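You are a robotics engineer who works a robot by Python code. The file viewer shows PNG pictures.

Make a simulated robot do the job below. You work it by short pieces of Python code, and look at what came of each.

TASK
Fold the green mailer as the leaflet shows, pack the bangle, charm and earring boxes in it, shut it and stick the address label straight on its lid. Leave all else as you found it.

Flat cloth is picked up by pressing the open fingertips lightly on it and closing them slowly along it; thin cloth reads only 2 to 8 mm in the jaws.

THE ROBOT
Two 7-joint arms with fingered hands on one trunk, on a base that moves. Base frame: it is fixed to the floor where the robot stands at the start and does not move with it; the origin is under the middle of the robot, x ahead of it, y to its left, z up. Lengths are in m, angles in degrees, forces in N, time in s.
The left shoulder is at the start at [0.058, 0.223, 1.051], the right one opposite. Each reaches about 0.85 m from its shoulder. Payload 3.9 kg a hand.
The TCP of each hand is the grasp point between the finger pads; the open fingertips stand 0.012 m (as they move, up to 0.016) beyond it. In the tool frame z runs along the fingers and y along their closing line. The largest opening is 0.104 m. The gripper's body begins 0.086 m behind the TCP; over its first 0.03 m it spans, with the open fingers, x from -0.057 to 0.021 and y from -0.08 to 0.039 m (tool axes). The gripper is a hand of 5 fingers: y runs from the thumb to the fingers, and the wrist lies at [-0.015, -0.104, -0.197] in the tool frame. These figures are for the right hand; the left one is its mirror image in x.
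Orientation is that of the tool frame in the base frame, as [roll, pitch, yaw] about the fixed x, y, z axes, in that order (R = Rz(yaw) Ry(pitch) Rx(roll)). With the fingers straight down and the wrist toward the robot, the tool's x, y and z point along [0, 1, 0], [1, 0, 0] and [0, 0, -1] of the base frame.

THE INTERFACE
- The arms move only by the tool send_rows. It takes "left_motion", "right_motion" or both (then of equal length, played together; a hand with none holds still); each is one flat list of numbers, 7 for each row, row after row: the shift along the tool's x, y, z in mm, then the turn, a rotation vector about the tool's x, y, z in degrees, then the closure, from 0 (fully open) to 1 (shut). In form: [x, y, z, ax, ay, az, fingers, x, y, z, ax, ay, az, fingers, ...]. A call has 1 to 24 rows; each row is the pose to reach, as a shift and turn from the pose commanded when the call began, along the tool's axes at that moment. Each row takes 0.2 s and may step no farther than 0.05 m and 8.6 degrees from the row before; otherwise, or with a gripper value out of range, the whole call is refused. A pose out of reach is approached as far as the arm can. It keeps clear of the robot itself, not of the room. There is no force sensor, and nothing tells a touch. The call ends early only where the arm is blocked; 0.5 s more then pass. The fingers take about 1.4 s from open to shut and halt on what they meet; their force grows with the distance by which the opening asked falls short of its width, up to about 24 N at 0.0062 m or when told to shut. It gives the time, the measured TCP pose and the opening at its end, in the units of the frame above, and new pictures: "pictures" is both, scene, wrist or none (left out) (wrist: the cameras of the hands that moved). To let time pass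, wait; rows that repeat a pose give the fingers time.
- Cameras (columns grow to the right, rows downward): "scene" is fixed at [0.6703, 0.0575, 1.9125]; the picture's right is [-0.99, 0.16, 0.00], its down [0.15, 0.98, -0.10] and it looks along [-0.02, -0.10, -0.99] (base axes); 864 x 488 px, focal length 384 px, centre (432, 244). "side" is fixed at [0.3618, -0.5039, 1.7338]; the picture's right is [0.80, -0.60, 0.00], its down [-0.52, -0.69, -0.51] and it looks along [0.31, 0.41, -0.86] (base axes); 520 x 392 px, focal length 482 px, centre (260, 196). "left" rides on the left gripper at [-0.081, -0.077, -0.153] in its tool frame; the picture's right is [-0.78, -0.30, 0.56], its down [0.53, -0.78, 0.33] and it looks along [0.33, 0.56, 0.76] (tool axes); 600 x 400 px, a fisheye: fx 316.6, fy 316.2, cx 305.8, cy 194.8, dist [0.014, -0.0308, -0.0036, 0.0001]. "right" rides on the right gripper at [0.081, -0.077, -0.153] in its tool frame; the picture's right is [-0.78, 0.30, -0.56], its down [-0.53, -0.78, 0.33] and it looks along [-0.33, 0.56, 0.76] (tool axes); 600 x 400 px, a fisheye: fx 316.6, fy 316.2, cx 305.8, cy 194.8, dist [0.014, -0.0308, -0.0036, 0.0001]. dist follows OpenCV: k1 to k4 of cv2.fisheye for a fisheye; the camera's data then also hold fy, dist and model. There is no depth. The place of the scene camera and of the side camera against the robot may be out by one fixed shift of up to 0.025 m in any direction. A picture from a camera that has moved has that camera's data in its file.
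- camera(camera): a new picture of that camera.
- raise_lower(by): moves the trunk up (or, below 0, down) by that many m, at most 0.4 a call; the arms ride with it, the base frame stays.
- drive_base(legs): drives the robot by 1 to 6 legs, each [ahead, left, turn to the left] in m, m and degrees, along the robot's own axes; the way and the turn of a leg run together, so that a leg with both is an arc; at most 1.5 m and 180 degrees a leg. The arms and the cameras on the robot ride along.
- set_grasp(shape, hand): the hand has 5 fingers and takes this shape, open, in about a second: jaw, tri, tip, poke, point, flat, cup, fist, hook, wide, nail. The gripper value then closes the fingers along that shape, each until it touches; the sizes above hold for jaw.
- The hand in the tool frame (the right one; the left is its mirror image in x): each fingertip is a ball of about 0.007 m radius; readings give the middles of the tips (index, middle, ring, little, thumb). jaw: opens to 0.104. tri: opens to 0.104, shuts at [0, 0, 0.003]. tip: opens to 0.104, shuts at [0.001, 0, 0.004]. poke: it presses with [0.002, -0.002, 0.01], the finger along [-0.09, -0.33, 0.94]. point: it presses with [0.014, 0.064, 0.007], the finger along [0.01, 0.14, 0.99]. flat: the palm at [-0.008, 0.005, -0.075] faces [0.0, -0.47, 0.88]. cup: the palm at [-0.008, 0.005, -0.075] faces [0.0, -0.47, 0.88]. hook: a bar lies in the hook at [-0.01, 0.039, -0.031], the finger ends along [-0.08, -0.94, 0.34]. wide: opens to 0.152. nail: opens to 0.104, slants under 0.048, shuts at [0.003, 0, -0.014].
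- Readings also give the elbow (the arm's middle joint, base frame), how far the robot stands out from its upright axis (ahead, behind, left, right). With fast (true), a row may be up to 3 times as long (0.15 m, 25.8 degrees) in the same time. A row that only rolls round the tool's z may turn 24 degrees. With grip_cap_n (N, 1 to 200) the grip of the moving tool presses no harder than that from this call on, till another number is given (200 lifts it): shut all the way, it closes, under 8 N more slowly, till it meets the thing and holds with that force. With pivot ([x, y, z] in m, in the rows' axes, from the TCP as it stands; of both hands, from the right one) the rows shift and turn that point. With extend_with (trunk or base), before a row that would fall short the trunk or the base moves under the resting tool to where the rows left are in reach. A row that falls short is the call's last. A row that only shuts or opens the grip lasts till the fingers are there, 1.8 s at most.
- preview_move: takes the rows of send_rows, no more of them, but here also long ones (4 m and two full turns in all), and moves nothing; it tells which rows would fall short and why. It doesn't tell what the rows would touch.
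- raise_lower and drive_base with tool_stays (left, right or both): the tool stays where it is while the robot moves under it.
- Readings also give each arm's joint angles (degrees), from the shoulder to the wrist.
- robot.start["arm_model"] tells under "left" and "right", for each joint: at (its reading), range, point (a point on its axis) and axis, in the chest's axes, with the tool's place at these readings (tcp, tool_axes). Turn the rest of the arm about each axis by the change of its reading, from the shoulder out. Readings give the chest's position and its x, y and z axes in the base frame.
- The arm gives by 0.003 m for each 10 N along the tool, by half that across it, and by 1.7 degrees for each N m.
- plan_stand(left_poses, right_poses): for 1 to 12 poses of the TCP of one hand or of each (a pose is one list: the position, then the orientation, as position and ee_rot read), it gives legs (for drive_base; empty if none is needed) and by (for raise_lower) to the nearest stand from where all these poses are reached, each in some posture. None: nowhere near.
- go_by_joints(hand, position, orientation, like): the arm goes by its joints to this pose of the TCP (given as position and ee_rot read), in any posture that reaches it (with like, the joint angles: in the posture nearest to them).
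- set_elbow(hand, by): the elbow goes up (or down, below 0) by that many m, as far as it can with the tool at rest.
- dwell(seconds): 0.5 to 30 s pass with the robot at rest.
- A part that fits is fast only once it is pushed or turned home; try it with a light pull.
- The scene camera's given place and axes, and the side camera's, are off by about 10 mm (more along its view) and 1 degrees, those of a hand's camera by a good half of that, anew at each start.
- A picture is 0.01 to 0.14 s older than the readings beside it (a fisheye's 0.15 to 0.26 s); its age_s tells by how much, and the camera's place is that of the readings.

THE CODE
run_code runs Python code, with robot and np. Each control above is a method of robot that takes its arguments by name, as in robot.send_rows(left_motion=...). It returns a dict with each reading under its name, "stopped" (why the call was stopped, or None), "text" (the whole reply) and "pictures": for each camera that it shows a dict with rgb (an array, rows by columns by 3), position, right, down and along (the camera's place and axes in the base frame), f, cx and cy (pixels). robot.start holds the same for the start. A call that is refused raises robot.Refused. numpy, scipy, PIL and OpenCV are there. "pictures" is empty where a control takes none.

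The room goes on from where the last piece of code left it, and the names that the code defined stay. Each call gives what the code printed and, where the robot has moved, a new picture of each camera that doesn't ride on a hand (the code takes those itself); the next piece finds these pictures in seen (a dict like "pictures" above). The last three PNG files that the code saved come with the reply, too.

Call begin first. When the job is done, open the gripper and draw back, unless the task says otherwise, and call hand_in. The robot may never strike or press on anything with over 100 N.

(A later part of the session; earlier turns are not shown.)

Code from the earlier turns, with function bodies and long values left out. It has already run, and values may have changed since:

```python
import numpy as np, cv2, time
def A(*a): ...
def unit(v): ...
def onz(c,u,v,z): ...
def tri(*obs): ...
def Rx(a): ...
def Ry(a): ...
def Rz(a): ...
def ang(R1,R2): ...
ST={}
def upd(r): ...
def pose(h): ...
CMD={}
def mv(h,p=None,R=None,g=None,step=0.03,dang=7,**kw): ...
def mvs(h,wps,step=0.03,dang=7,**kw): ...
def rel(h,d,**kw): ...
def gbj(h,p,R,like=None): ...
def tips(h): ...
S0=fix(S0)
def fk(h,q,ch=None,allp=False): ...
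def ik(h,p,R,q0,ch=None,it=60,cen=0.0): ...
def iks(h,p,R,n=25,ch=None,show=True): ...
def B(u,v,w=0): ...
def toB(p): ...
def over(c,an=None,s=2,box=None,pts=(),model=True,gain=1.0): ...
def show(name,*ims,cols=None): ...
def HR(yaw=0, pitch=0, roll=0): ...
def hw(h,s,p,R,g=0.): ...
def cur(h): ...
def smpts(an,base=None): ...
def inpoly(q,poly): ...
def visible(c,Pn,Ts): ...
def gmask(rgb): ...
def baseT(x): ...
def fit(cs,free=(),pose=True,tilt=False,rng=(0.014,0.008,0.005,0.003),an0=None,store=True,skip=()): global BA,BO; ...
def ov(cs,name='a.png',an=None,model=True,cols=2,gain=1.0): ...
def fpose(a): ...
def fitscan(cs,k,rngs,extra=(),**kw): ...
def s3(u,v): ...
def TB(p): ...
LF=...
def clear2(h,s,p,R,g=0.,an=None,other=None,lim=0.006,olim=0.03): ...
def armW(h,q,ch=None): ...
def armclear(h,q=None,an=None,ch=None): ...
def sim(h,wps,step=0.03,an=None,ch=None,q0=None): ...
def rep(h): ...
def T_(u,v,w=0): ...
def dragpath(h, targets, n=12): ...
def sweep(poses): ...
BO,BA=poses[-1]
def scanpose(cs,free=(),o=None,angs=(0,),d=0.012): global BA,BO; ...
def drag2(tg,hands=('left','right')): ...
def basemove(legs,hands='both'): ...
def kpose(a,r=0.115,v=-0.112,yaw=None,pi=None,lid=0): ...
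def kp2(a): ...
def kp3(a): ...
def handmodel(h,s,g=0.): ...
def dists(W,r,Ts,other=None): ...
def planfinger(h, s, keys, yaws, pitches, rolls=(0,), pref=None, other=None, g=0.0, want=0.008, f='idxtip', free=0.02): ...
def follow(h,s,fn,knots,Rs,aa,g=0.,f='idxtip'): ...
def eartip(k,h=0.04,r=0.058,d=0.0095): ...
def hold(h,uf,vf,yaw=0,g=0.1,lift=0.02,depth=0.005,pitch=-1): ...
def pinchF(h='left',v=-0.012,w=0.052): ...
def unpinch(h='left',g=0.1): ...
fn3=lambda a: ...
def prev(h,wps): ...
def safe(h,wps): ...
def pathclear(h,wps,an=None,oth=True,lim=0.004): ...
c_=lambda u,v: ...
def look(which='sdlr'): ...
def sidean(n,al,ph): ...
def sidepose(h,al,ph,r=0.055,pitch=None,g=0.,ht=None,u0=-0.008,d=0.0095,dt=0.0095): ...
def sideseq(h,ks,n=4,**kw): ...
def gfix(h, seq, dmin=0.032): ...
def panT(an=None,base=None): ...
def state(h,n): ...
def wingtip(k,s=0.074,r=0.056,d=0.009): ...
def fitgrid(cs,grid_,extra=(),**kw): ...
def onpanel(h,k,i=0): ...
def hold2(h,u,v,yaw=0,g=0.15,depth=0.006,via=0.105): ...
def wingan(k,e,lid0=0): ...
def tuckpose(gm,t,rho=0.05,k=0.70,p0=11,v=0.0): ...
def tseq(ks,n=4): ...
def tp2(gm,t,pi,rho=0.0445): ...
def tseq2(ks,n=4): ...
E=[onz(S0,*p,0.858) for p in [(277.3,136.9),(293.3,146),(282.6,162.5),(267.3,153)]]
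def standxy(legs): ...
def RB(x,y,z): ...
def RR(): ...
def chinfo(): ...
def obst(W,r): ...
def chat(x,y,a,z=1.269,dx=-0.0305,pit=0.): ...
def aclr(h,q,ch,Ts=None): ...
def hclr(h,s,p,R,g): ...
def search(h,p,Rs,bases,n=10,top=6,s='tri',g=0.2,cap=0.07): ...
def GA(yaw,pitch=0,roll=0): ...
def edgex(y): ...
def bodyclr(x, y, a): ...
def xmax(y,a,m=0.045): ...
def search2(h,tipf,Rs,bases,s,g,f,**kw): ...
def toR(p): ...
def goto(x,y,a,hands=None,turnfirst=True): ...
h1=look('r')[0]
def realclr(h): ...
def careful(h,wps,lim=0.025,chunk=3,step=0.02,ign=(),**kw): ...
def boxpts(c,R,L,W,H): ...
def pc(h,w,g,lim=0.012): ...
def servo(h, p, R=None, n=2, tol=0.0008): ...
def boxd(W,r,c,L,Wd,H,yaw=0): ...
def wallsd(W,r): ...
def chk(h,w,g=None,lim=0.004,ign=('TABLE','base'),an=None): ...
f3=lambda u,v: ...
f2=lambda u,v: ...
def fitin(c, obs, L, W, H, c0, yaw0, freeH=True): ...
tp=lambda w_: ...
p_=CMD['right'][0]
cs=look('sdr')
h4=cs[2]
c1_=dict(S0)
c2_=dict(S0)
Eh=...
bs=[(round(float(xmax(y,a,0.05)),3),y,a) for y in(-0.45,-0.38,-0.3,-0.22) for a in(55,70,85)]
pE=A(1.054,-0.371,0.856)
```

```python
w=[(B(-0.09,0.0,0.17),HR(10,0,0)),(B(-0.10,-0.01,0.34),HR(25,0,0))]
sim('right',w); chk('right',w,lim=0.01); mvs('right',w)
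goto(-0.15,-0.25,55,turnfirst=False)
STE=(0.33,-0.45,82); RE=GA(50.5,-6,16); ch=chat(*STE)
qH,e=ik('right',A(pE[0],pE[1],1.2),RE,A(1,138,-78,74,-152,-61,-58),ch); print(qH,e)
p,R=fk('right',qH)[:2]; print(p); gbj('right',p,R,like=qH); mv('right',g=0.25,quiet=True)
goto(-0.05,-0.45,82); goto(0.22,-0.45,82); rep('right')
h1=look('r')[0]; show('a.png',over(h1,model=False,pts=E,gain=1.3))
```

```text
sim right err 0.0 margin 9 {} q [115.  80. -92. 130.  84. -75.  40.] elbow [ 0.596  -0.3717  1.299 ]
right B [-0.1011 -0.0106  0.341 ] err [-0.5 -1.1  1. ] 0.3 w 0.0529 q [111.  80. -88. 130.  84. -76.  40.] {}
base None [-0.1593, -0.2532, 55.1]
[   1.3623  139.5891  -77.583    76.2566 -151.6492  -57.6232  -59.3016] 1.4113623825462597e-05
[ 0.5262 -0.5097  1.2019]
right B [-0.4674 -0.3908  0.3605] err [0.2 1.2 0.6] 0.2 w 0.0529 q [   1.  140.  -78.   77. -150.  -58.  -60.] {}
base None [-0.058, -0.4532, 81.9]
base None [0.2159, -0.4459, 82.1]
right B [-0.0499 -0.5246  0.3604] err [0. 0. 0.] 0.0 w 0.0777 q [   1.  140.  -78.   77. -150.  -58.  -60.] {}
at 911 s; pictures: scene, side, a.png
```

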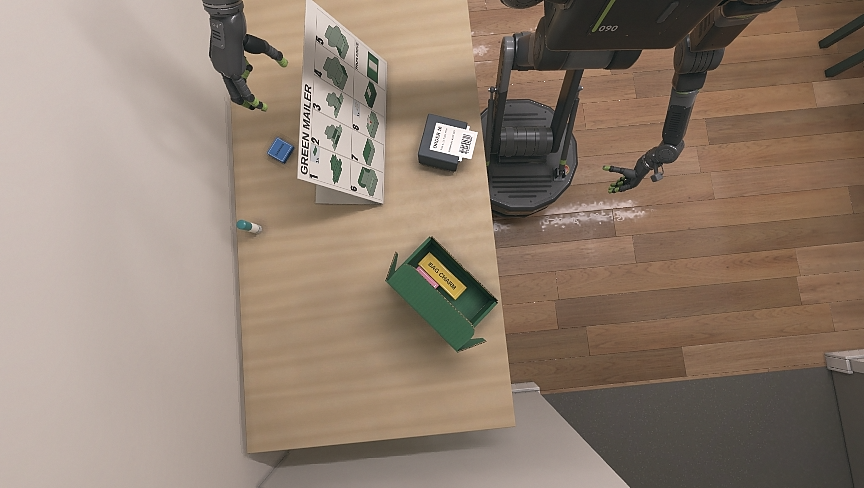

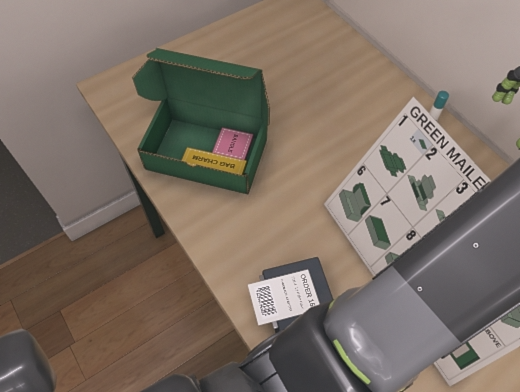

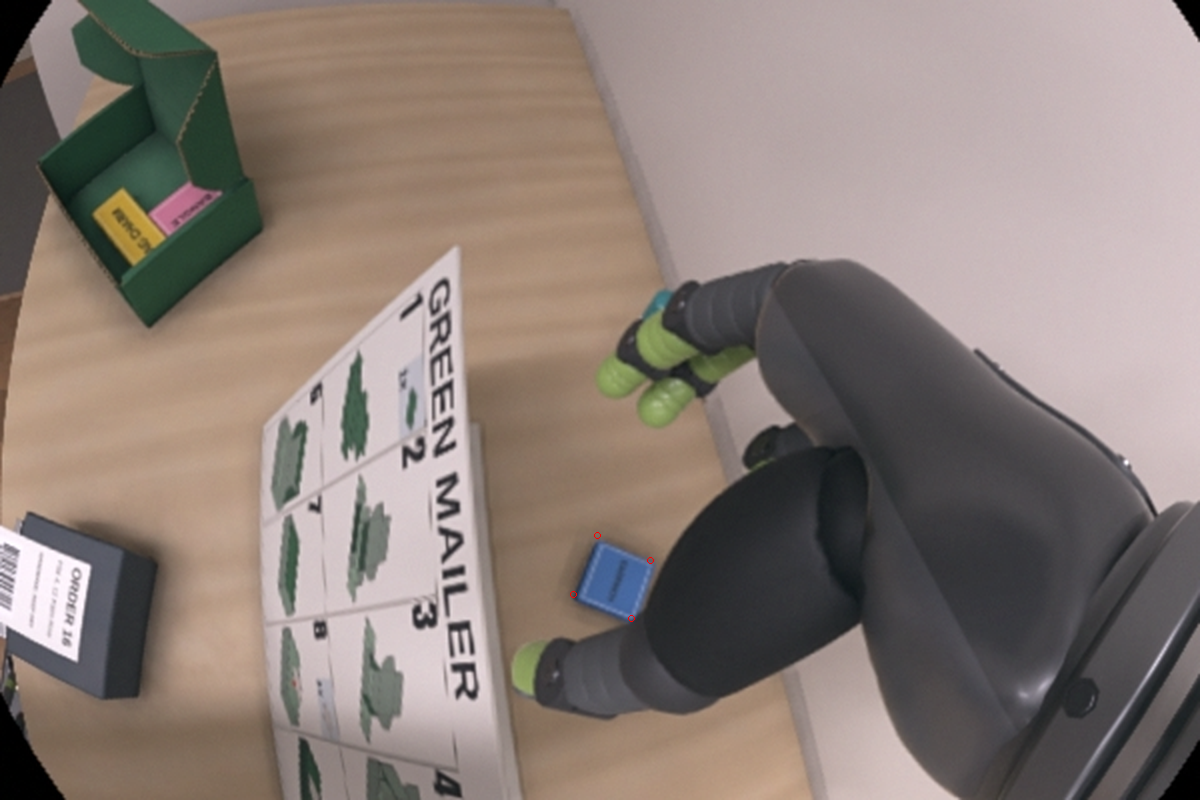

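```python
goto(0.325,-0.45,82); print('body',bodyclr(*ST['robot x, y, heading']))
careful('right',[(A(pE[0],pE[1],1.1),RE)],chunk=5)
h2=look('r')[0]
al=unit(A(*(LF['br'][0]-LF['bl'][0])[:2],0)); ridge=[LF['tl'][0]+al*t for t in np.linspace(0,0.425,10)]; foot=[LF['back'][0]+al*t for t in np.linspace(0,0.425,10)]
show('a.png',over(h1,model=False,pts=E+ridge+foot,gain=1.2)); show('b.png',over(h2,model=False,pts=E+ridge+foot,gain=1.2))
```

```text
base None [0.3266, -0.4487, 82.3]
body 0.05120769010856119
right at [ 1.054  -0.3716  1.0989] q [  -3.  130.  -80.   80. -141.  -49.  -73.] elbow [0.8101, -0.4899, 1.4715] {'BACKW': 82} chest z 1.2711
at 919 s; pictures: scene, side, a.png, b.png
```

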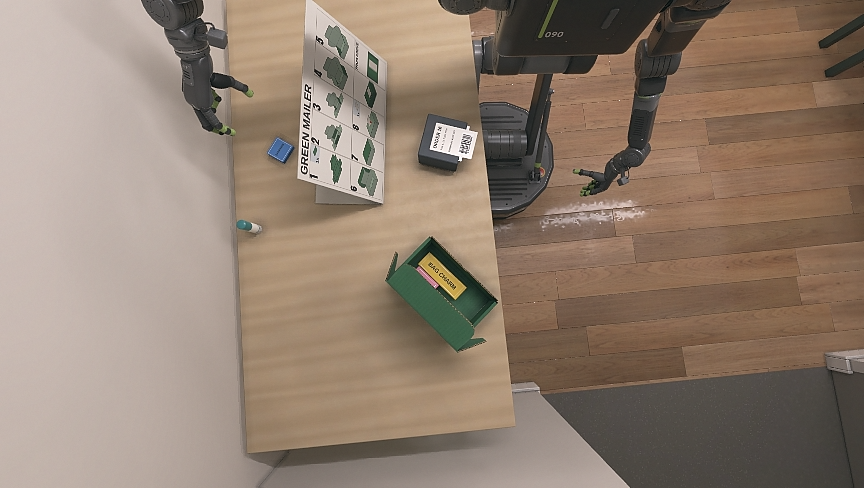

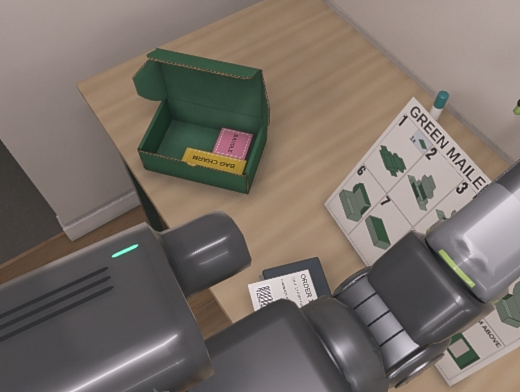

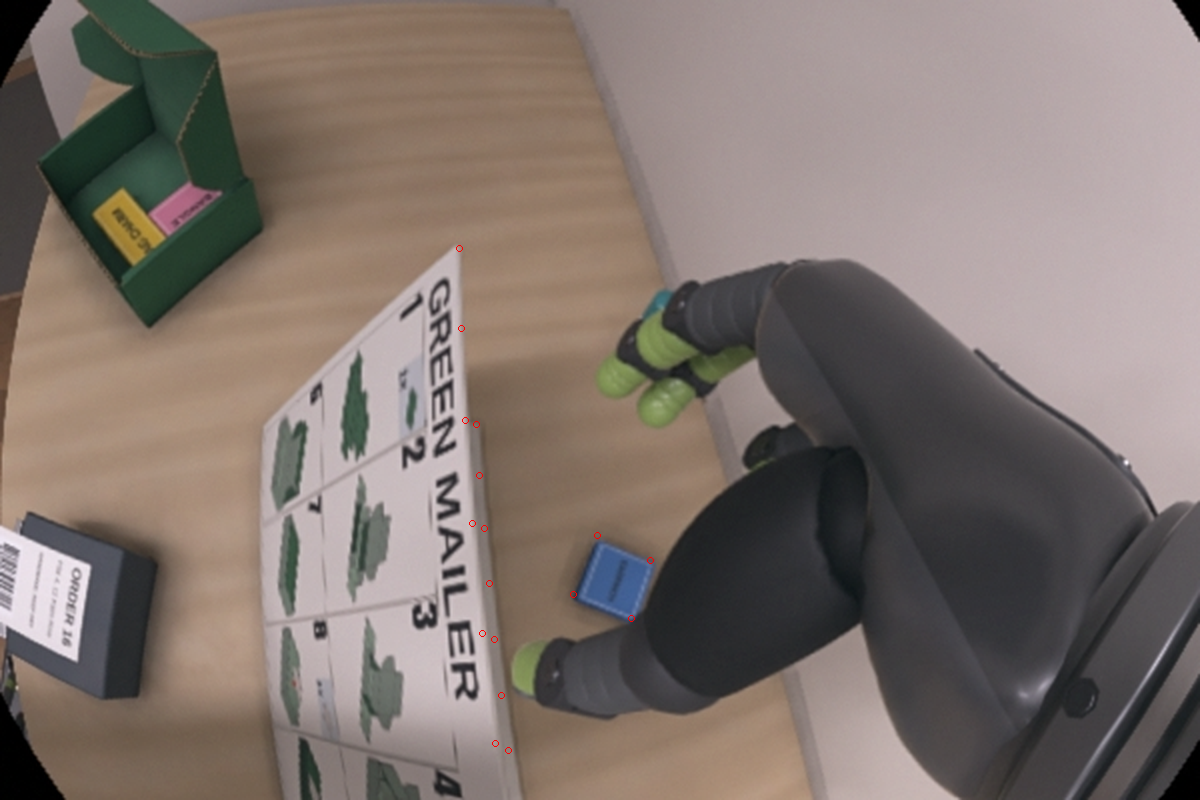

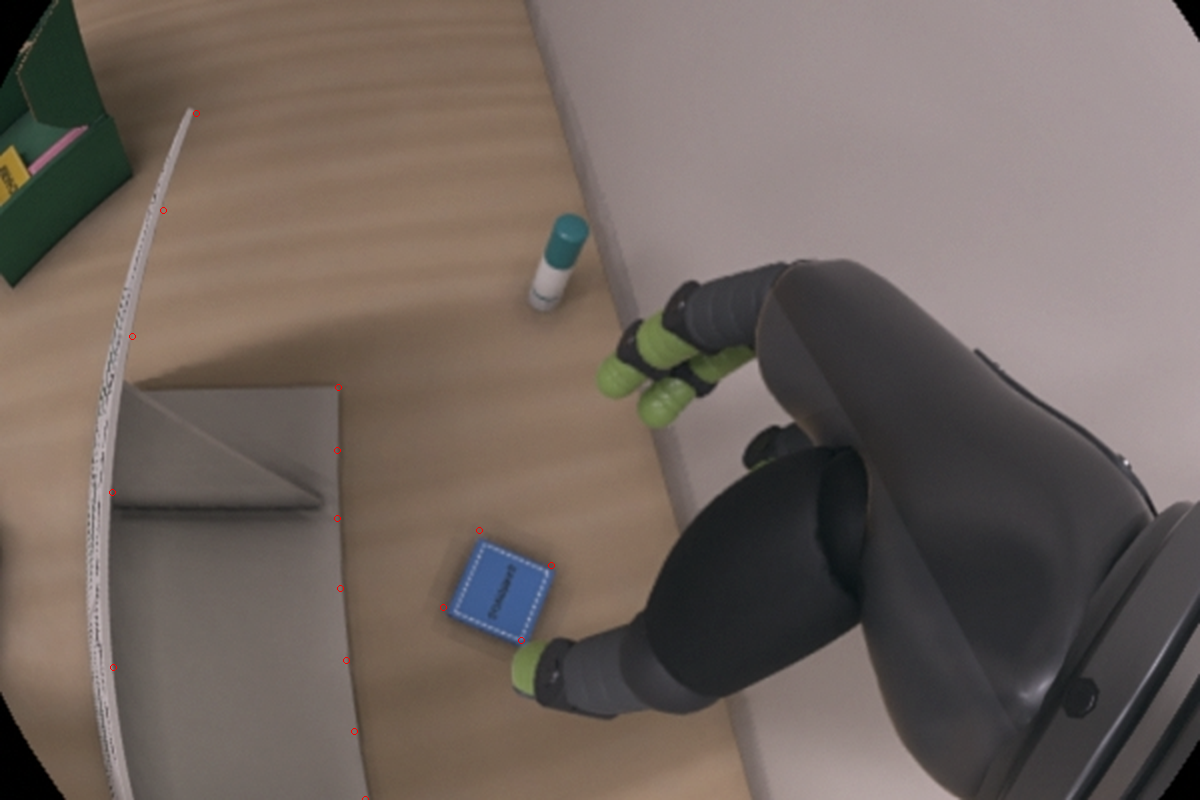

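```python
a=[onz(h2,*f2(*p),0.859) for p in[(479,536),(556,566),(522,646),(446,612)]]; print(np.array(a),np.mean(a,0),[np.linalg.norm(a[i]-a[i-1]).round(4) for i in range(4)],[np.degrees(np.arctan2(*(a[i]-a[i-1])[1::-1])).round(1) for i in range(4)])
EC=np.mean(a,0); pE=A(EC[0],EC[1],0.856)
ok=careful('right',[(A(pE[0],pE[1],0.98),RE)],chunk=3) and careful('right',[(A(pE[0],pE[1],0.90),RE)],chunk=2)
h3=look('r')[0]; show('a.png',over(h3,model=False,pts=boxpts(A(EC[0],EC[1],0.84),Rz(50.5),0.052,0.052,0.019),gain=1.3)); print(tips('right'))
```

```text
[[ 1.0511 -0.3371  0.859 ]
 [ 1.0951 -0.3685  0.859 ]
 [ 1.0583 -0.413   0.859 ]
 [ 1.0176 -0.3799  0.859 ]] [ 1.0555 -0.3746  0.859 ] [np.float64(0.0543), np.float64(0.0541), np.float64(0.0577), np.float64(0.0525)] [np.float64(52.0), np.float64(-35.5), np.float64(-129.5), np.float64(140.8)]
right at [ 1.0556 -0.3747  0.9792] q [  -1.  116.  -80.   77. -138.  -40.  -82.] elbow [0.8497, -0.5027, 1.3967] {'BACKW': 81} chest z 1.2712
right at [ 1.0554 -0.3729  0.9023] q [  -0.  104.  -79.   70. -137.  -36.  -87.] elbow [0.867, -0.5075, 1.3339] {'LEAF': 70, 'LEAFB': 70, 'BACKW': 82} chest z 1.2712
[[ 1.0754 -0.3305  0.8959]
 [ 1.0892 -0.3424  0.8904]
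 [ 1.0852 -0.3985  0.9483]
 [ 1.0956 -0.4076  0.9521]
 [ 1.0261 -0.4102  0.9036]]
at 926 s; pictures: scene, side, a.png
```

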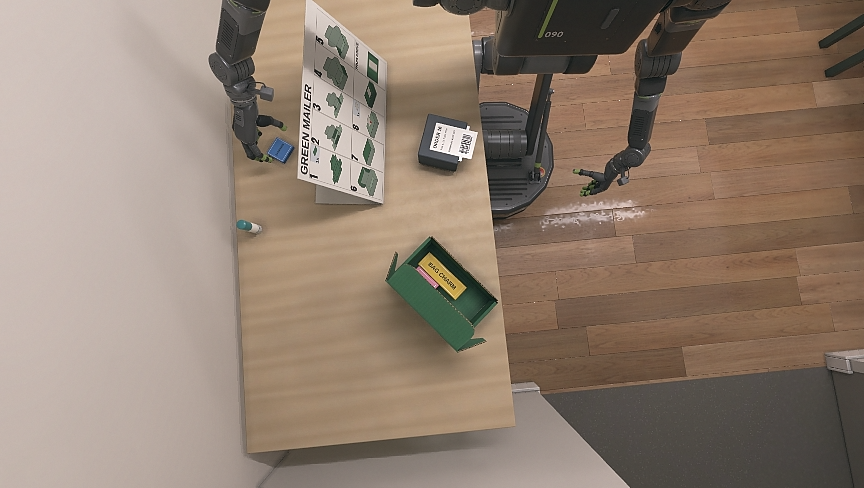

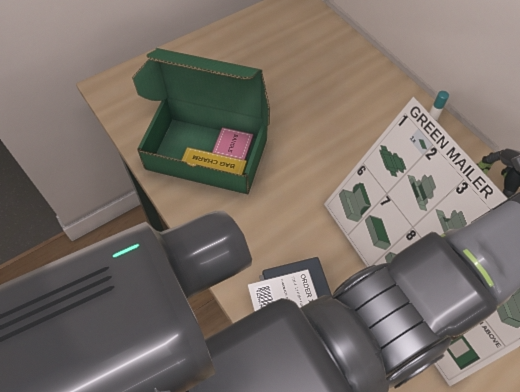

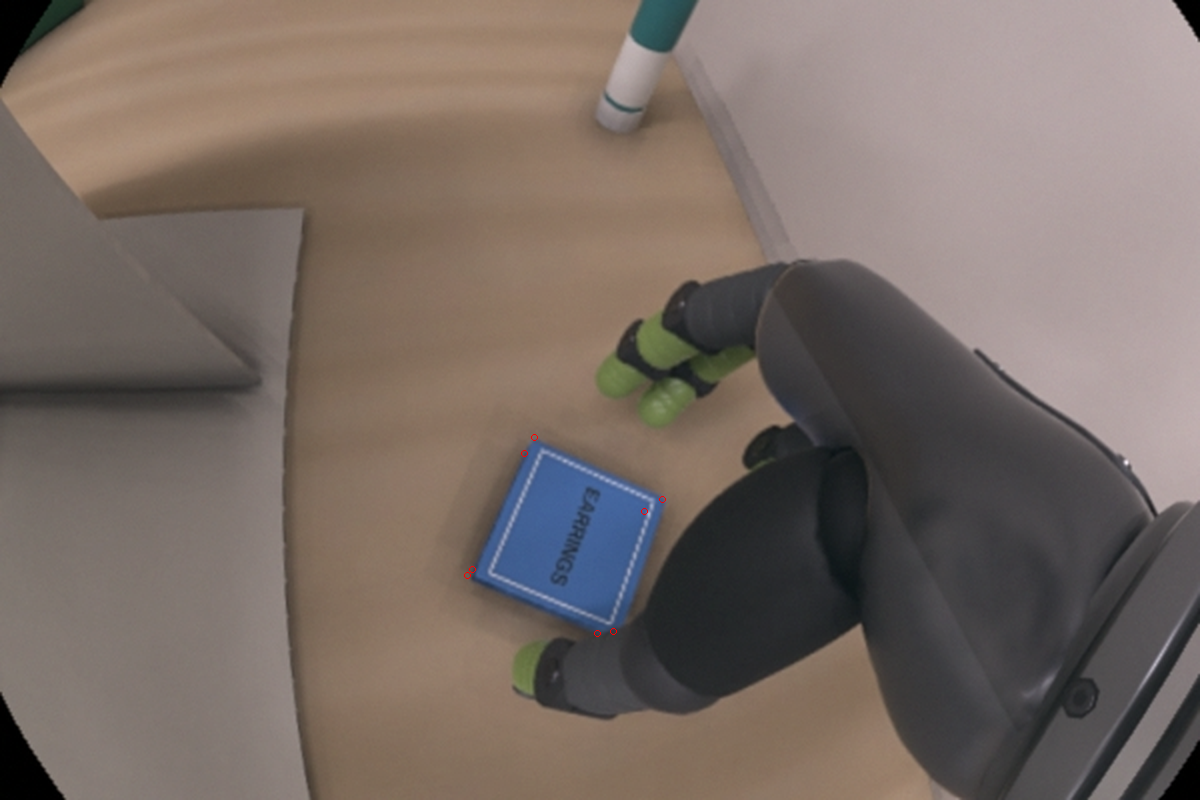

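```python
RE=GA(51,-1,15); pE=A(EC[0],EC[1],0.8555)
ok=careful('right',[(pE+A(0,0,0.045),RE),(pE+A(0,0,0.022),RE)],chunk=1)
if ok:
    servo('right',pE+A(0,0,0.022)); dz=CMD['right'][0]-pE-A(0,0,0.022)
    ok=careful('right',[(pE+dz,RE)],chunk=1,step=0.011,lim=0.02); print(tips('right')[[0,1,4]])
if ok:
    mv('right',g=0.8,grip_cap_n=14); print(tips('right')[[0,1,4]]); pgE,RgE=pose('right'); print(pgE)
    careful('right',[(pE+dz+A(0,0,0.04),RE)],step=0.01,chunk=4,lim=0.015)
    h4=look('r')[0]; show('a.png',over(h4,model=False,pts=boxpts(A(EC[0],EC[1],0.84)+pose('right')[0]-pgE,Rz(51),0.05,0.05,0.018),gain=1.3)); print(ST['right_width'])
```

```text
right at [ 1.0562 -0.3732  0.8757] q [   6.  101.  -86.   71. -125.  -34. -101.] elbow [0.8672, -0.5157, 1.3142] {'LEAF': 49, 'LEAFB': 49, 'BACKW': 93} chest z 1.2706
right at [ 1.0558 -0.3727  0.856 ] q [   6.   97.  -86.   67. -124.  -35. -102.] elbow [0.8708, -0.5122, 1.2963] {'LEAF': 36, 'LEAFB': 36, 'BACKW': 94} chest z 1.2712
[[ 1.0764 -0.3303  0.8535]
 [ 1.0904 -0.342   0.8483]
 [ 1.0259 -0.4096  0.853 ]]
right B [ 0.0361 -0.602   0.0139] err [-0.8  1.8  0.9] 0.1 w 0.0486 q [   6.   97.  -86.   67. -124.  -35. -102.] {'LEAF': 36, 'LEAFB': 35}
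[[ 1.0686 -0.3427  0.8535]
 [ 1.0808 -0.3528  0.8488]
 [ 1.0345 -0.3984  0.8541]]
[ 1.0553 -0.373   0.8559]
right at [ 1.0579 -0.3748  0.8939] q [   5.  104.  -85.   72. -126.  -35. -100.] elbow [0.8669, -0.5126, 1.3283] {'LEAF': 60, 'LEAFB': 59, 'BACKW': 91} chest z 1.2711
0.0482
at 937 s; pictures: scene, side, a.png
```

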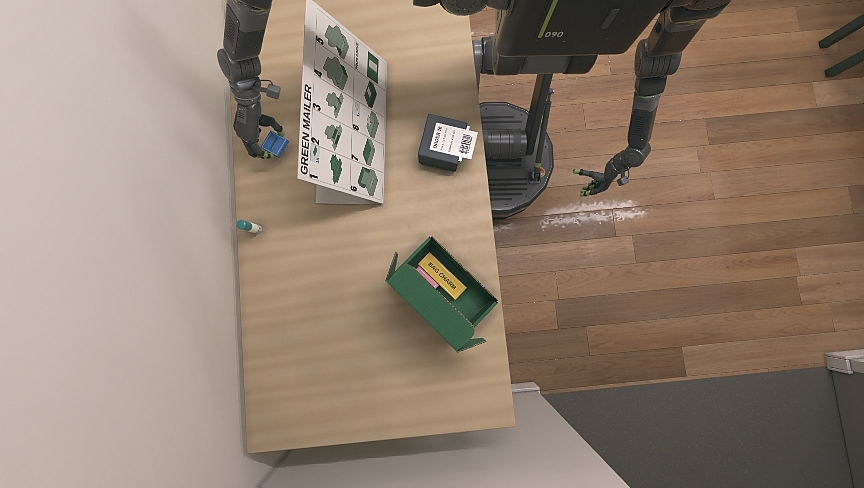

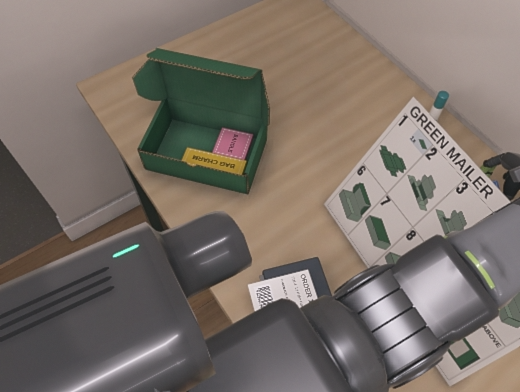

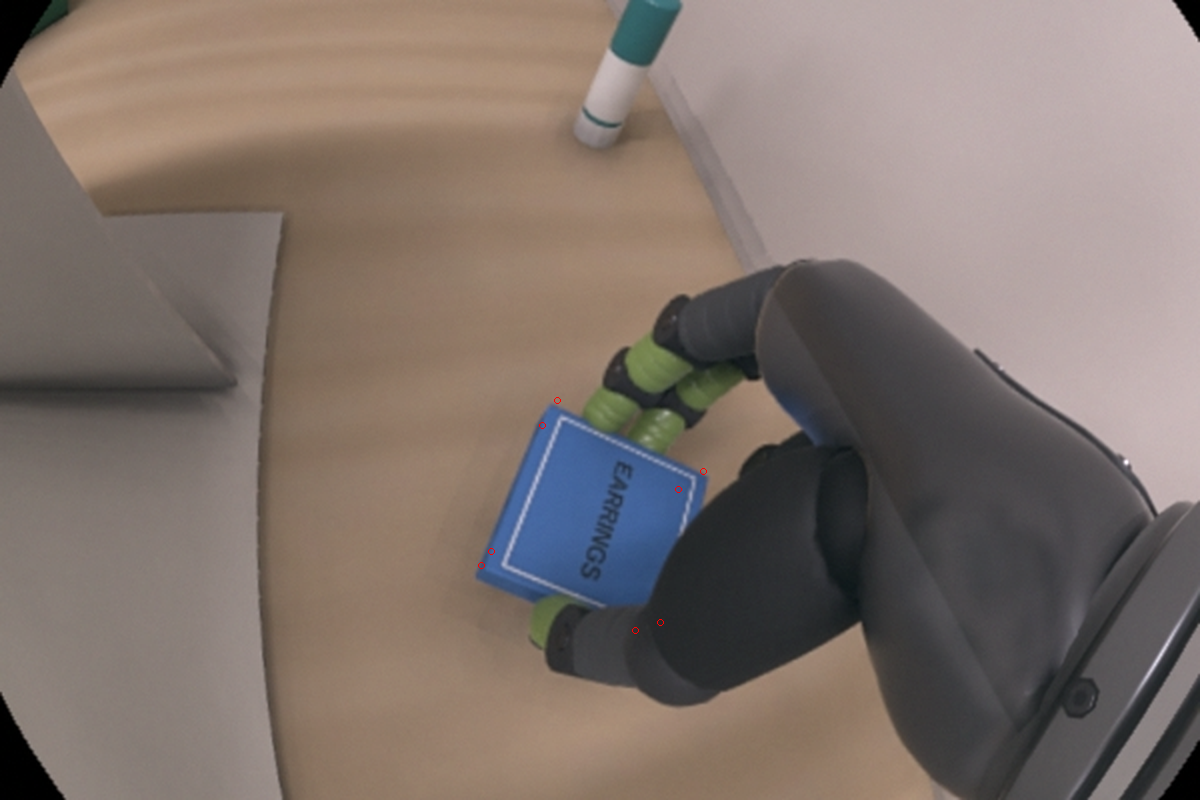

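```python
p_,R_=pose('right')
cc,Rc=fitin(h4,[(1,1,1,*f2(555,405)),(1,-1,1,*f2(707,474)),(-1,1,1,*f2(490,573)),(-1,1,0,*f2(476,578))],0.053,0.053,0.018,A(EC[0],EC[1],0.84)+p_-pgE,51)
INH=(R_.T@(cc-p_),R_.T@Rc); print(INH[0])
careful('right',[(A(pE[0],pE[1],1.19),RE)],chunk=4)
goto(0.1,-0.42,82); goto(0.05,-0.12,65,turnfirst=False); rep('right')
Rn=Rz(BA)@INH[1].T; print(ang(Rn,HR(0,-1,15)))
w=[(B(-0.12,-0.12,0.30),Rn),(B(-0.09,0.03,0.2),Rn),(B(-0.02,0.06,0.11),Rn),(B(0.0,0.07,0.016),Rn)]
for i in range(1,5): sim('right',w[:i])
print(prev('right',w)[:300])
```

```text
shift [-0.0001 -0.0014 -0.0015] yaw/tilt [ 2.9  3.8 -4.1] H 0.0174 res 0.75
[-0.0064 -0.0019  0.0163]
right at [ 1.0547 -0.3738  1.1927] q [  -3.  141.  -83.   80. -136.  -57.  -73.] elbow [0.7675, -0.4825, 1.5131] {'BACKW': 96} chest z 1.2714
base None [0.1062, -0.4222, 82.2]
base None [0.0489, -0.1229, 65.3]
right B [-0.13   -0.3421  0.3494] err [0. 0. 0.] 0.0 w 0.0471 q [  -3.  141.  -83.   80. -136.  -57.  -73.] {}
6.301816693197324
sim right err 0.0771 margin 0 {} q [   5.  147.  -54.  117. -164.  -15.  -43.] elbow [ 0.4215 -0.3002  1.5385]
sim right err 0.0771 margin 0 {} q [ -25.  146.  -21.  124. -159.   14.  -28.] elbow [ 0.4781 -0.1736  1.5068]
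sim right err 0.0771 margin 0 {} q [ -51.  142.   -5.  105. -159.   16.  -27.] elbow [ 0.5254 -0.1058  1.4194]
sim right err 0.0771 margin 0 {} q [ -66.  141.    3.   96. -164.   17.  -22.] elbow [ 0.5397 -0.0795  1.3582]
right hand would fall short: row 1, 2, 4 (row 1: joint 2, 5 at its end (1 is at the shoulder); short by 0.103 m and 2.0 degrees; another posture of the arm reaches the last pose; with extend_with the robot looks for a place from which the rows are in reach)
right fingertips at the last pose, as now
at 950 s; pictures: scene, side
```

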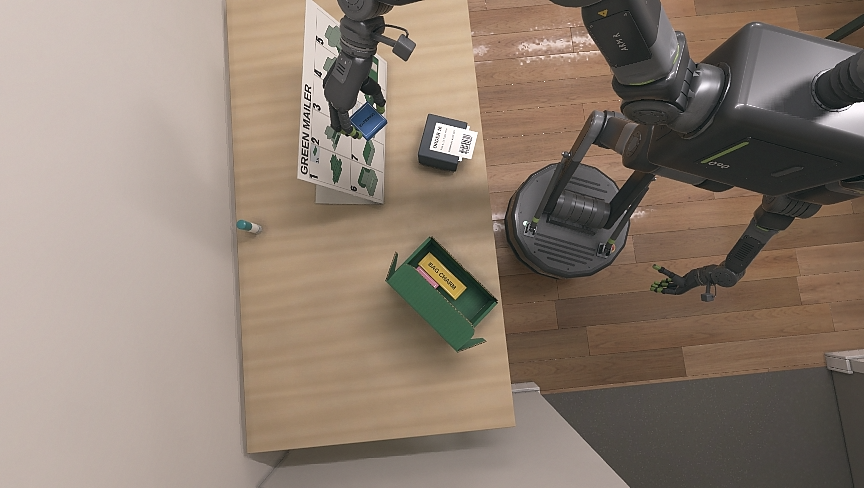

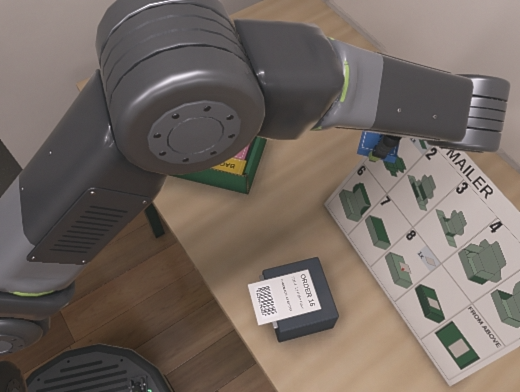

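```python
h4=look('r')[0]; p_,R_=pose('right')
show('a.png',over(h4,model=False,s=4,box=(200,150,400,350),pts=boxpts(p_+R_@INH[0],R_@INH[1],0.053,0.053,0.0174),gain=1.2))
Rn=HR(-2,-1,15); tpE=lambda u,v,w_:B(u,v,w_)-Rn@INH[0]
print(toB(tpE(0.018,0.068,0)))
for u,v in[(0.02,0.068),(0.012,0.072),(0.0,0.073)]:
    print(u,v,{k:x for k,x in clear2('right','tri',tpE(u,v,0),Rn,0.42,lim=0.012).items() if not k.startswith(('TABLE','base'))})
    W,r,nm=hw('right','tri',tpE(u,v,0),Rn,0.42); print('charm',boxd(W,r,B(-0.028,-0.029,0),0.045,0.138,0.0193).min(),'bangle',boxd(W,r,B(0.036,-0.056,0),0.073,0.073,0.015).min())
for st in[(-0.12,0.22,70),(-0.1,0.28,75)]:
    ch=chat(*st); q=A(ST['right_joint angles'])
    for p in[B(-0.1,0.05,0.34),B(-0.09,0.05,0.25),B(-0.08,0.06,0.17),B(0,0.07,0.11),B(0.015,0.075,0.016)]:
        q,e=ik('right',p,Rn,q,ch); print(st,q.round(0),round(e,4),{k:round(v*1000) for k,v in aclr('right',q,ch).items() if v<0.12})
```

```text
[0.0203 0.0699 0.0174]
0.02 0.068 {'K:idx': 2, 'K:idxtip': 10, 'K:mid': 2, 'K:midtip': 10, 'lid:idx': 10, 'lid:mid': 10}
charm 0.020387370626743076 bangle 0.03673466085976159
0.012 0.072 {'K:idx': 10, 'K:mid': 10}
charm 0.021286776720988845 bangle 0.03971298473684374
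0.0 0.073 {}
charm 0.018839053131882933 bangle 0.04047985961546637
(-0.12, 0.22, 70) [   6.  146.  -96.   90. -136.  -56.  -81.] 0.0 {}
(-0.12, 0.22, 70) [  11.  136.  -96.   92. -133.  -46.  -89.] 0.0 {}
(-0.12, 0.22, 70) [  16.  126.  -97.   92. -130.  -37.  -97.] 0.0 {}
(-0.12, 0.22, 70) [   9.  112.  -85.   78. -133.  -32.  -89.] 0.0001 {'BOX': 70}
(-0.12, 0.22, 70) [  12.   96.  -86.   65. -132.  -30.  -93.] 0.0001 {'BOX': 63}
(-0.1, 0.28, 75) [  17.  146. -114.   85. -139.  -63.  -86.] 0.0002 {}
(-0.1, 0.28, 75) [  24.  138. -116.   87. -137.  -53.  -93.] 0.0 {}
(-0.1, 0.28, 75) [  32.  130. -120.   88. -134.  -45. -100.] 0.0 {}
(-0.1, 0.28, 75) [  33.  116. -115.   77. -132.  -39.  -96.] 0.0 {'BOX': 70}
(-0.1, 0.28, 75) [  46.  101. -135.   65. -117.  -42. -105.] 0.0 {'BOX': 60}
at 953 s; pictures: scene, side, a.png
```

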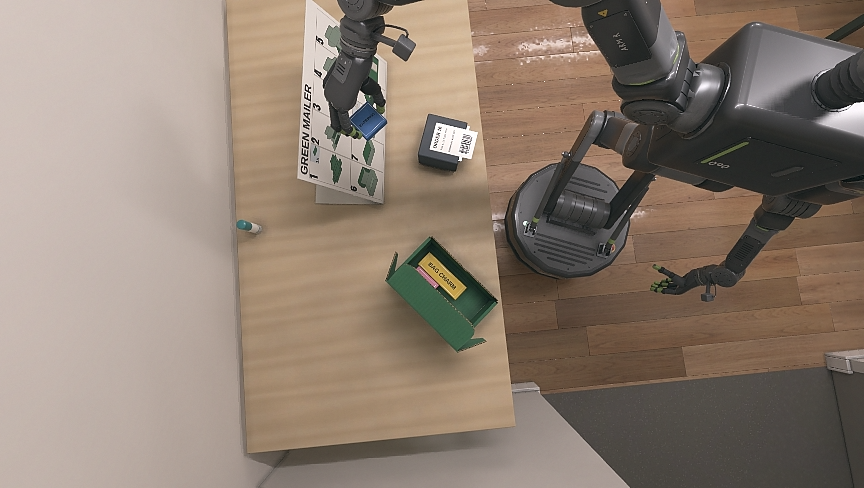

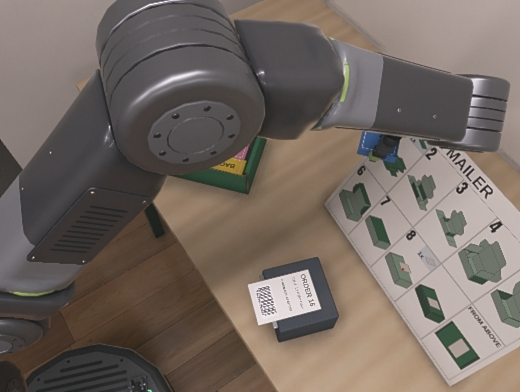

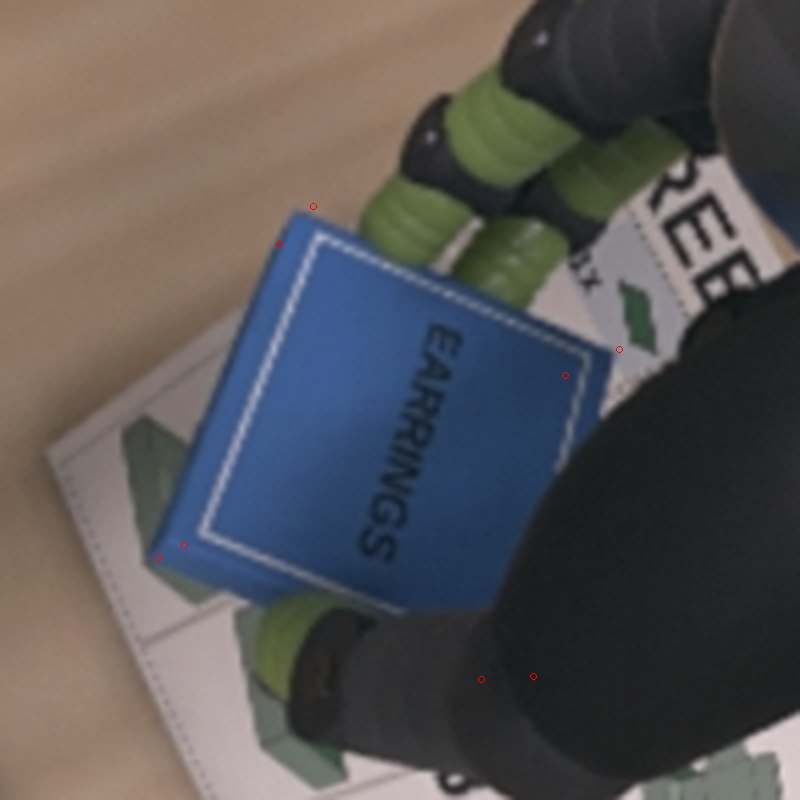

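```python
goto(-0.10,0.21,70,turnfirst=False); rep('right')
w=[(B(-0.08,0.055,0.33),Rn),(B(-0.075,0.06,0.18),Rn),(B(-0.03,0.065,0.125),Rn),(B(0.008,0.07,0.11),Rn),(B(0.01,0.072,0.06),Rn)]
chk('right',w,0.5,lim=0.008); sim('right',w)
careful('right',w,chunk=8,step=0.025)
cs=look('sdr'); fit(cs,[]); h4=cs[2]; p_,R_=pose('right')
show('a.png',over(h4,gain=1.6,pts=boxpts(p_+R_@INH[0],R_@INH[1],0.053,0.053,0.0174))); print(ST['right_width'])
```

```text
base None [-0.098, 0.2103, 70.1]
right B [0.0011 0.0568 0.3489] err [0. 0. 0.] 0.0 w 0.0475 q [  -3.  141.  -83.   80. -136.  -57.  -73.] {}
sim right err 0.0001 margin 0 {} q [  14.  105.  -87.   78. -128.  -26.  -98.] elbow [0.4097 0.0175 1.3381]
right at [0.6298 0.1462 0.9022] q [  -4.  107.  -77.   78. -116.  -31. -104.] elbow [0.4157, 0.0459, 1.3489] {'BOX': 56} chest z 1.2721
fit [0.6635 0.0851] 36.87  {} inl 880 / 1035
0.0471
at 966 s; pictures: scene, side, a.png
```

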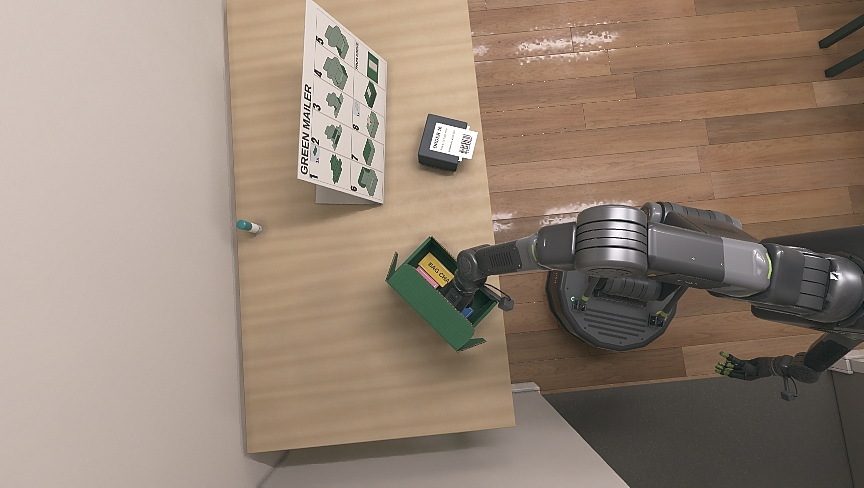

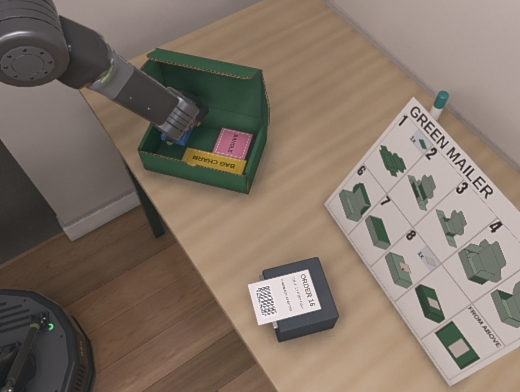

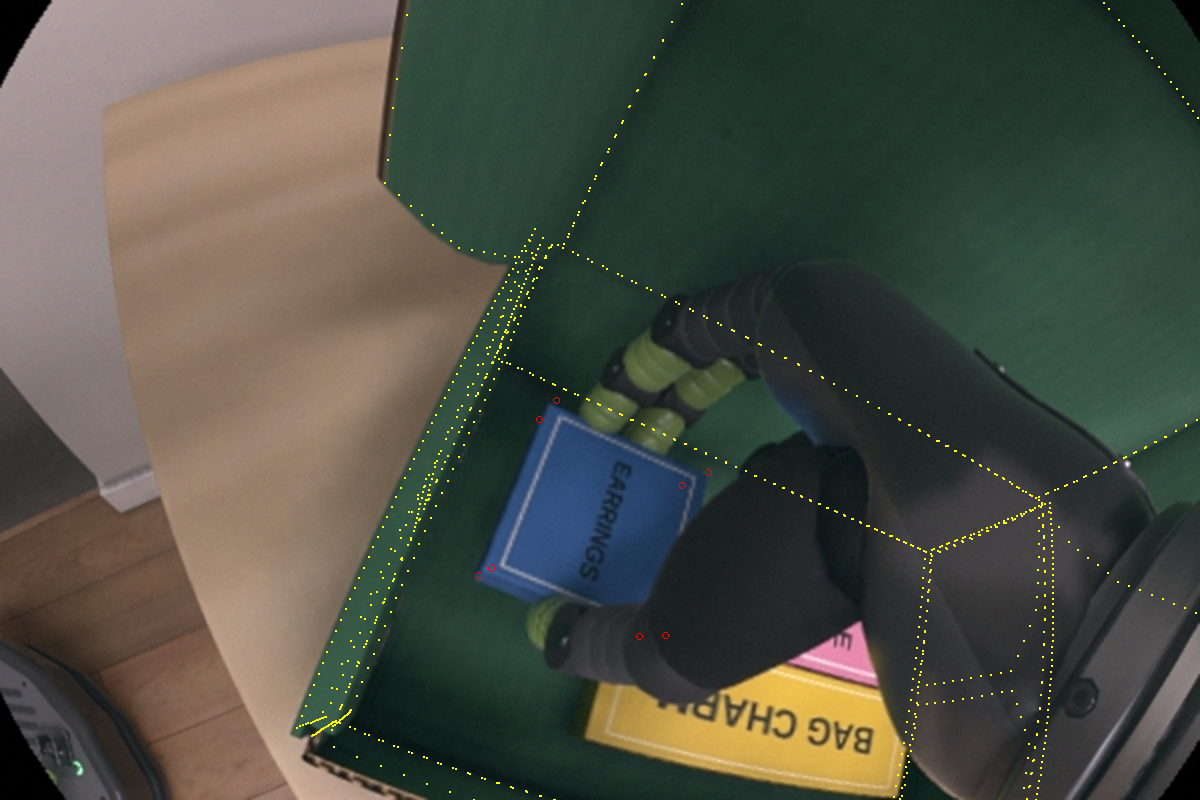

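```python
tp=lambda w_:tpE(0.015,0.072,w_)
mv('right',tp(0.026),Rn,step=0.012,quiet=True); servo('right',tp(0.026)); dz=CMD['right'][0]-tp(0.026)
mv('right',tp(0.007)+dz,step=0.008,quiet=True); e=pose('right')[0]-tp(0.007); print(e)
if e[2]<0.003:
    servo('right',tp(0.005),n=1); rel('right',(0,0,-0.004)); print(pose('right')[0]-tp(0),[toB(t).round(4) for t in tips('right')[[0,1,4]]])
    mv('right',g=0.40,quiet=True); upd(robot.dwell(seconds=0.5)); print(ST['right_width'])
    mvs('right',[(CMD['right'][0]+A(0,0,0.03),None),(B(0.005,0.06,0.11),None)],step=0.012)
cs=look('sdr'); fit(cs,[]); h4=cs[2]
show('a.png',over(h4,gain=1.6,pts=boxpts(B(0.015,0.072,0),Rz(BA),0.053,0.053,0.0174)))
```

```text
[-0.0013  0.0002  0.002 ]
right B [0.0165 0.0748 0.0161] err [ 2.  -0.8  1. ] 0.2 w 0.0475 q [  -4.   99.  -74.   73. -118.  -29. -105.] {}
[-0.0012  0.0003 -0.0013] [array([0.0474, 0.0834, 0.0135]), array([0.047 , 0.067 , 0.0093]), array([-0.0175,  0.0767,  0.0131])]
0.0628
right B [0.0043 0.0577 0.1098] err [ 0.8 -2.2 -0.2] 0.2 w 0.0628 q [  -5.  114.  -79.   82. -117.  -36. -101.] {}
fit [0.6668 0.0886] 35.31  {} inl 918 / 1097
at 978 s; pictures: scene, side, a.png
```

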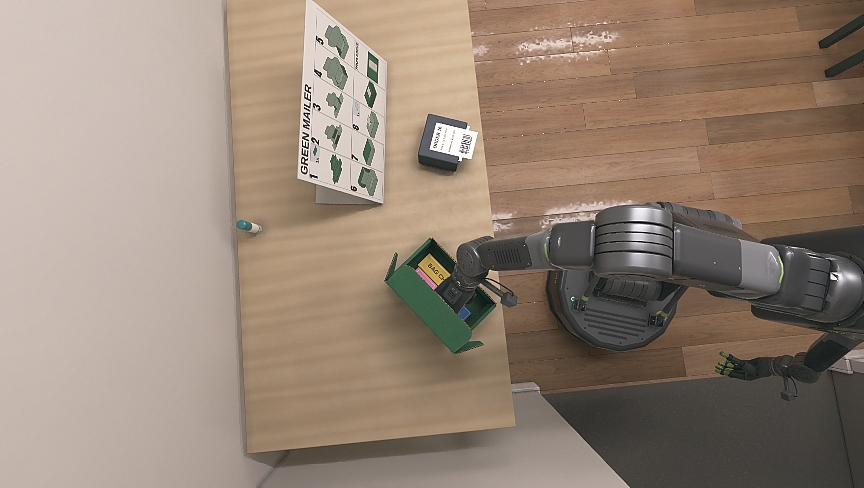

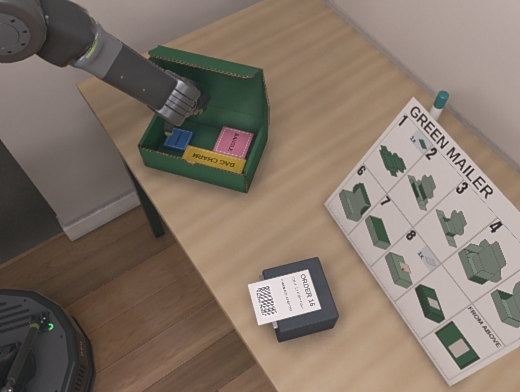

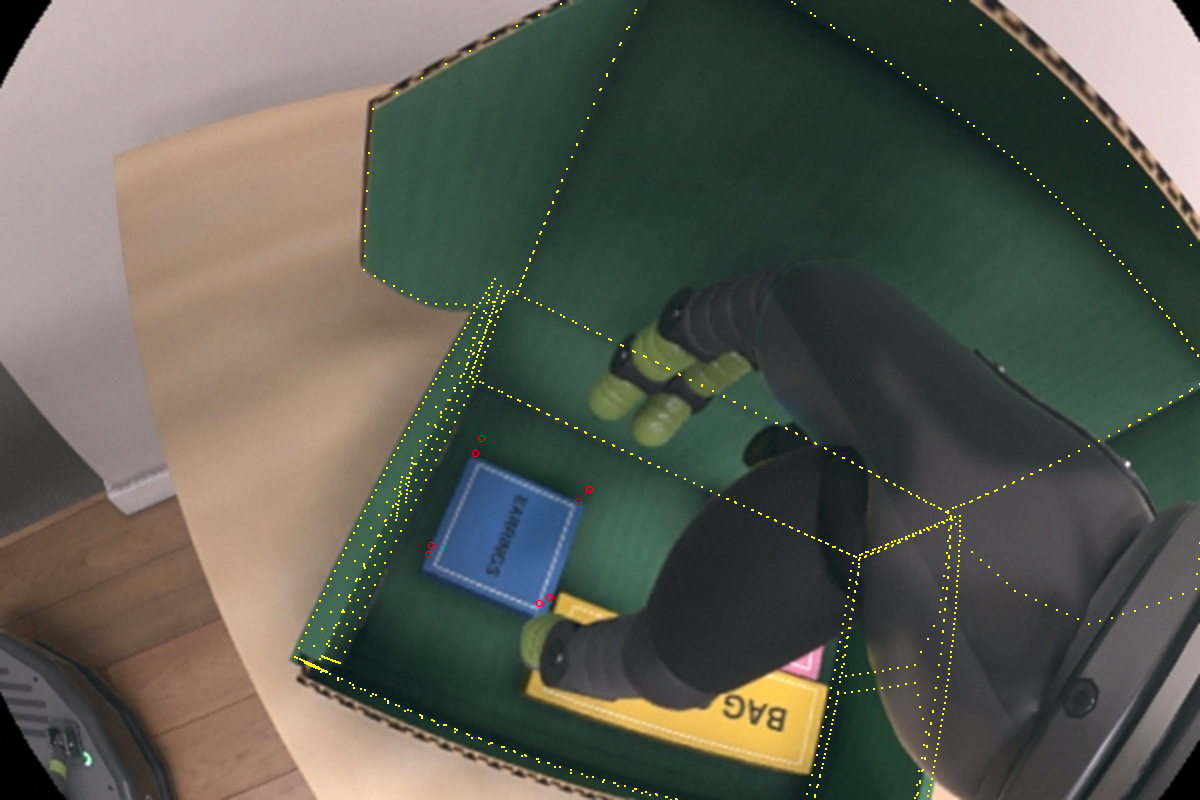

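```python
w=[(B(-0.05,0.05,0.13),None),(B(-0.10,0.04,0.2),None),(B(-0.10,0.04,0.3),None)]
w=[(p,CMD['right'][1]) for p,_ in w]; chk('right',w,lim=0.008); careful('right',w,chunk=8,step=0.025)
goto(-0.30,0.0,70,turnfirst=False); goto(-0.22,-0.42,35.3,turnfirst=False); rep('right')
def FH(h,az,el=0,ro=0):
    # flat hand: fingers point az degrees inward from +u and el degrees down; ro rolls the top of the hand inward
    s=1 if h=='right' else -1
    f=A(0,0.882,0.471); n=A(0,-0.471,0.882); Mt=np.array([f,n,np.cross(f,n)]).T
    Mw=np.array([A(1,0,0),A(0,s,0),A(0,0,s)]).T
    return Rz(BA+s*az)@Ry(el)@Rx(-s*ro)@Mw@Mt.T
for h,s in(('right',-1),('left',1)):
    o=iks(h,RB(0.42,s*0.2,1.12),FH(h,25,20),n=30,show=4)
```

```text
right at [0.562  0.0624 1.145 ] q [  -6.  143.  -99.   96. -119.  -59.  -95.] elbow [0.3221, 0.094, 1.5211] {} chest z 1.2715
base None [-0.3004, 0.0076, 69.6]
base None [-0.2139, -0.4167, 36.9]
right B [-0.9039 -0.5727  0.3018] err [0. 0. 0.] 0.0 w 0.0628 q [  -6.  143.  -99.   96. -119.  -59.  -95.] {}
25 [  42.   82.  -58.  119.  -44.   14. -144.] elbow [ 0.16 -0.82  1.23] wrist [ 0.26 -0.54  1.17]
25 [  40.   82.  -57.  119.  -45.   15. -143.] elbow [ 0.16 -0.82  1.23] wrist [ 0.26 -0.54  1.17]
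25 [  10.   73.  -20.  119.  -69.   24. -124.] elbow [ 0.14 -0.82  1.17] wrist [ 0.26 -0.54  1.17]
25 [   3.   48.    4.  119.  -90.   51. -116.] elbow [ 0.1  -0.77  1.05] wrist [ 0.26 -0.54  1.17]
29 [ 27.  78. -40. 115. 132. -23.  38.] elbow [-0.49  0.05  1.21] wrist [-0.2   0.09  1.17]
29 [  9.  30.  13. 115.  84. -73.  59.] elbow [-0.4  -0.07  1.  ] wrist [-0.2   0.09  1.17]
29 [  6.  59.  -6. 115. 104. -42.  56.] elbow [-0.48  0.01  1.11] wrist [-0.2   0.09  1.17]
29 [  11.   69.  -17.  115.  -66.   32. -130.] elbow [-0.49  0.03  1.15] wrist [-0.2   0.09  1.17]
at 991 s; pictures: scene, side
```

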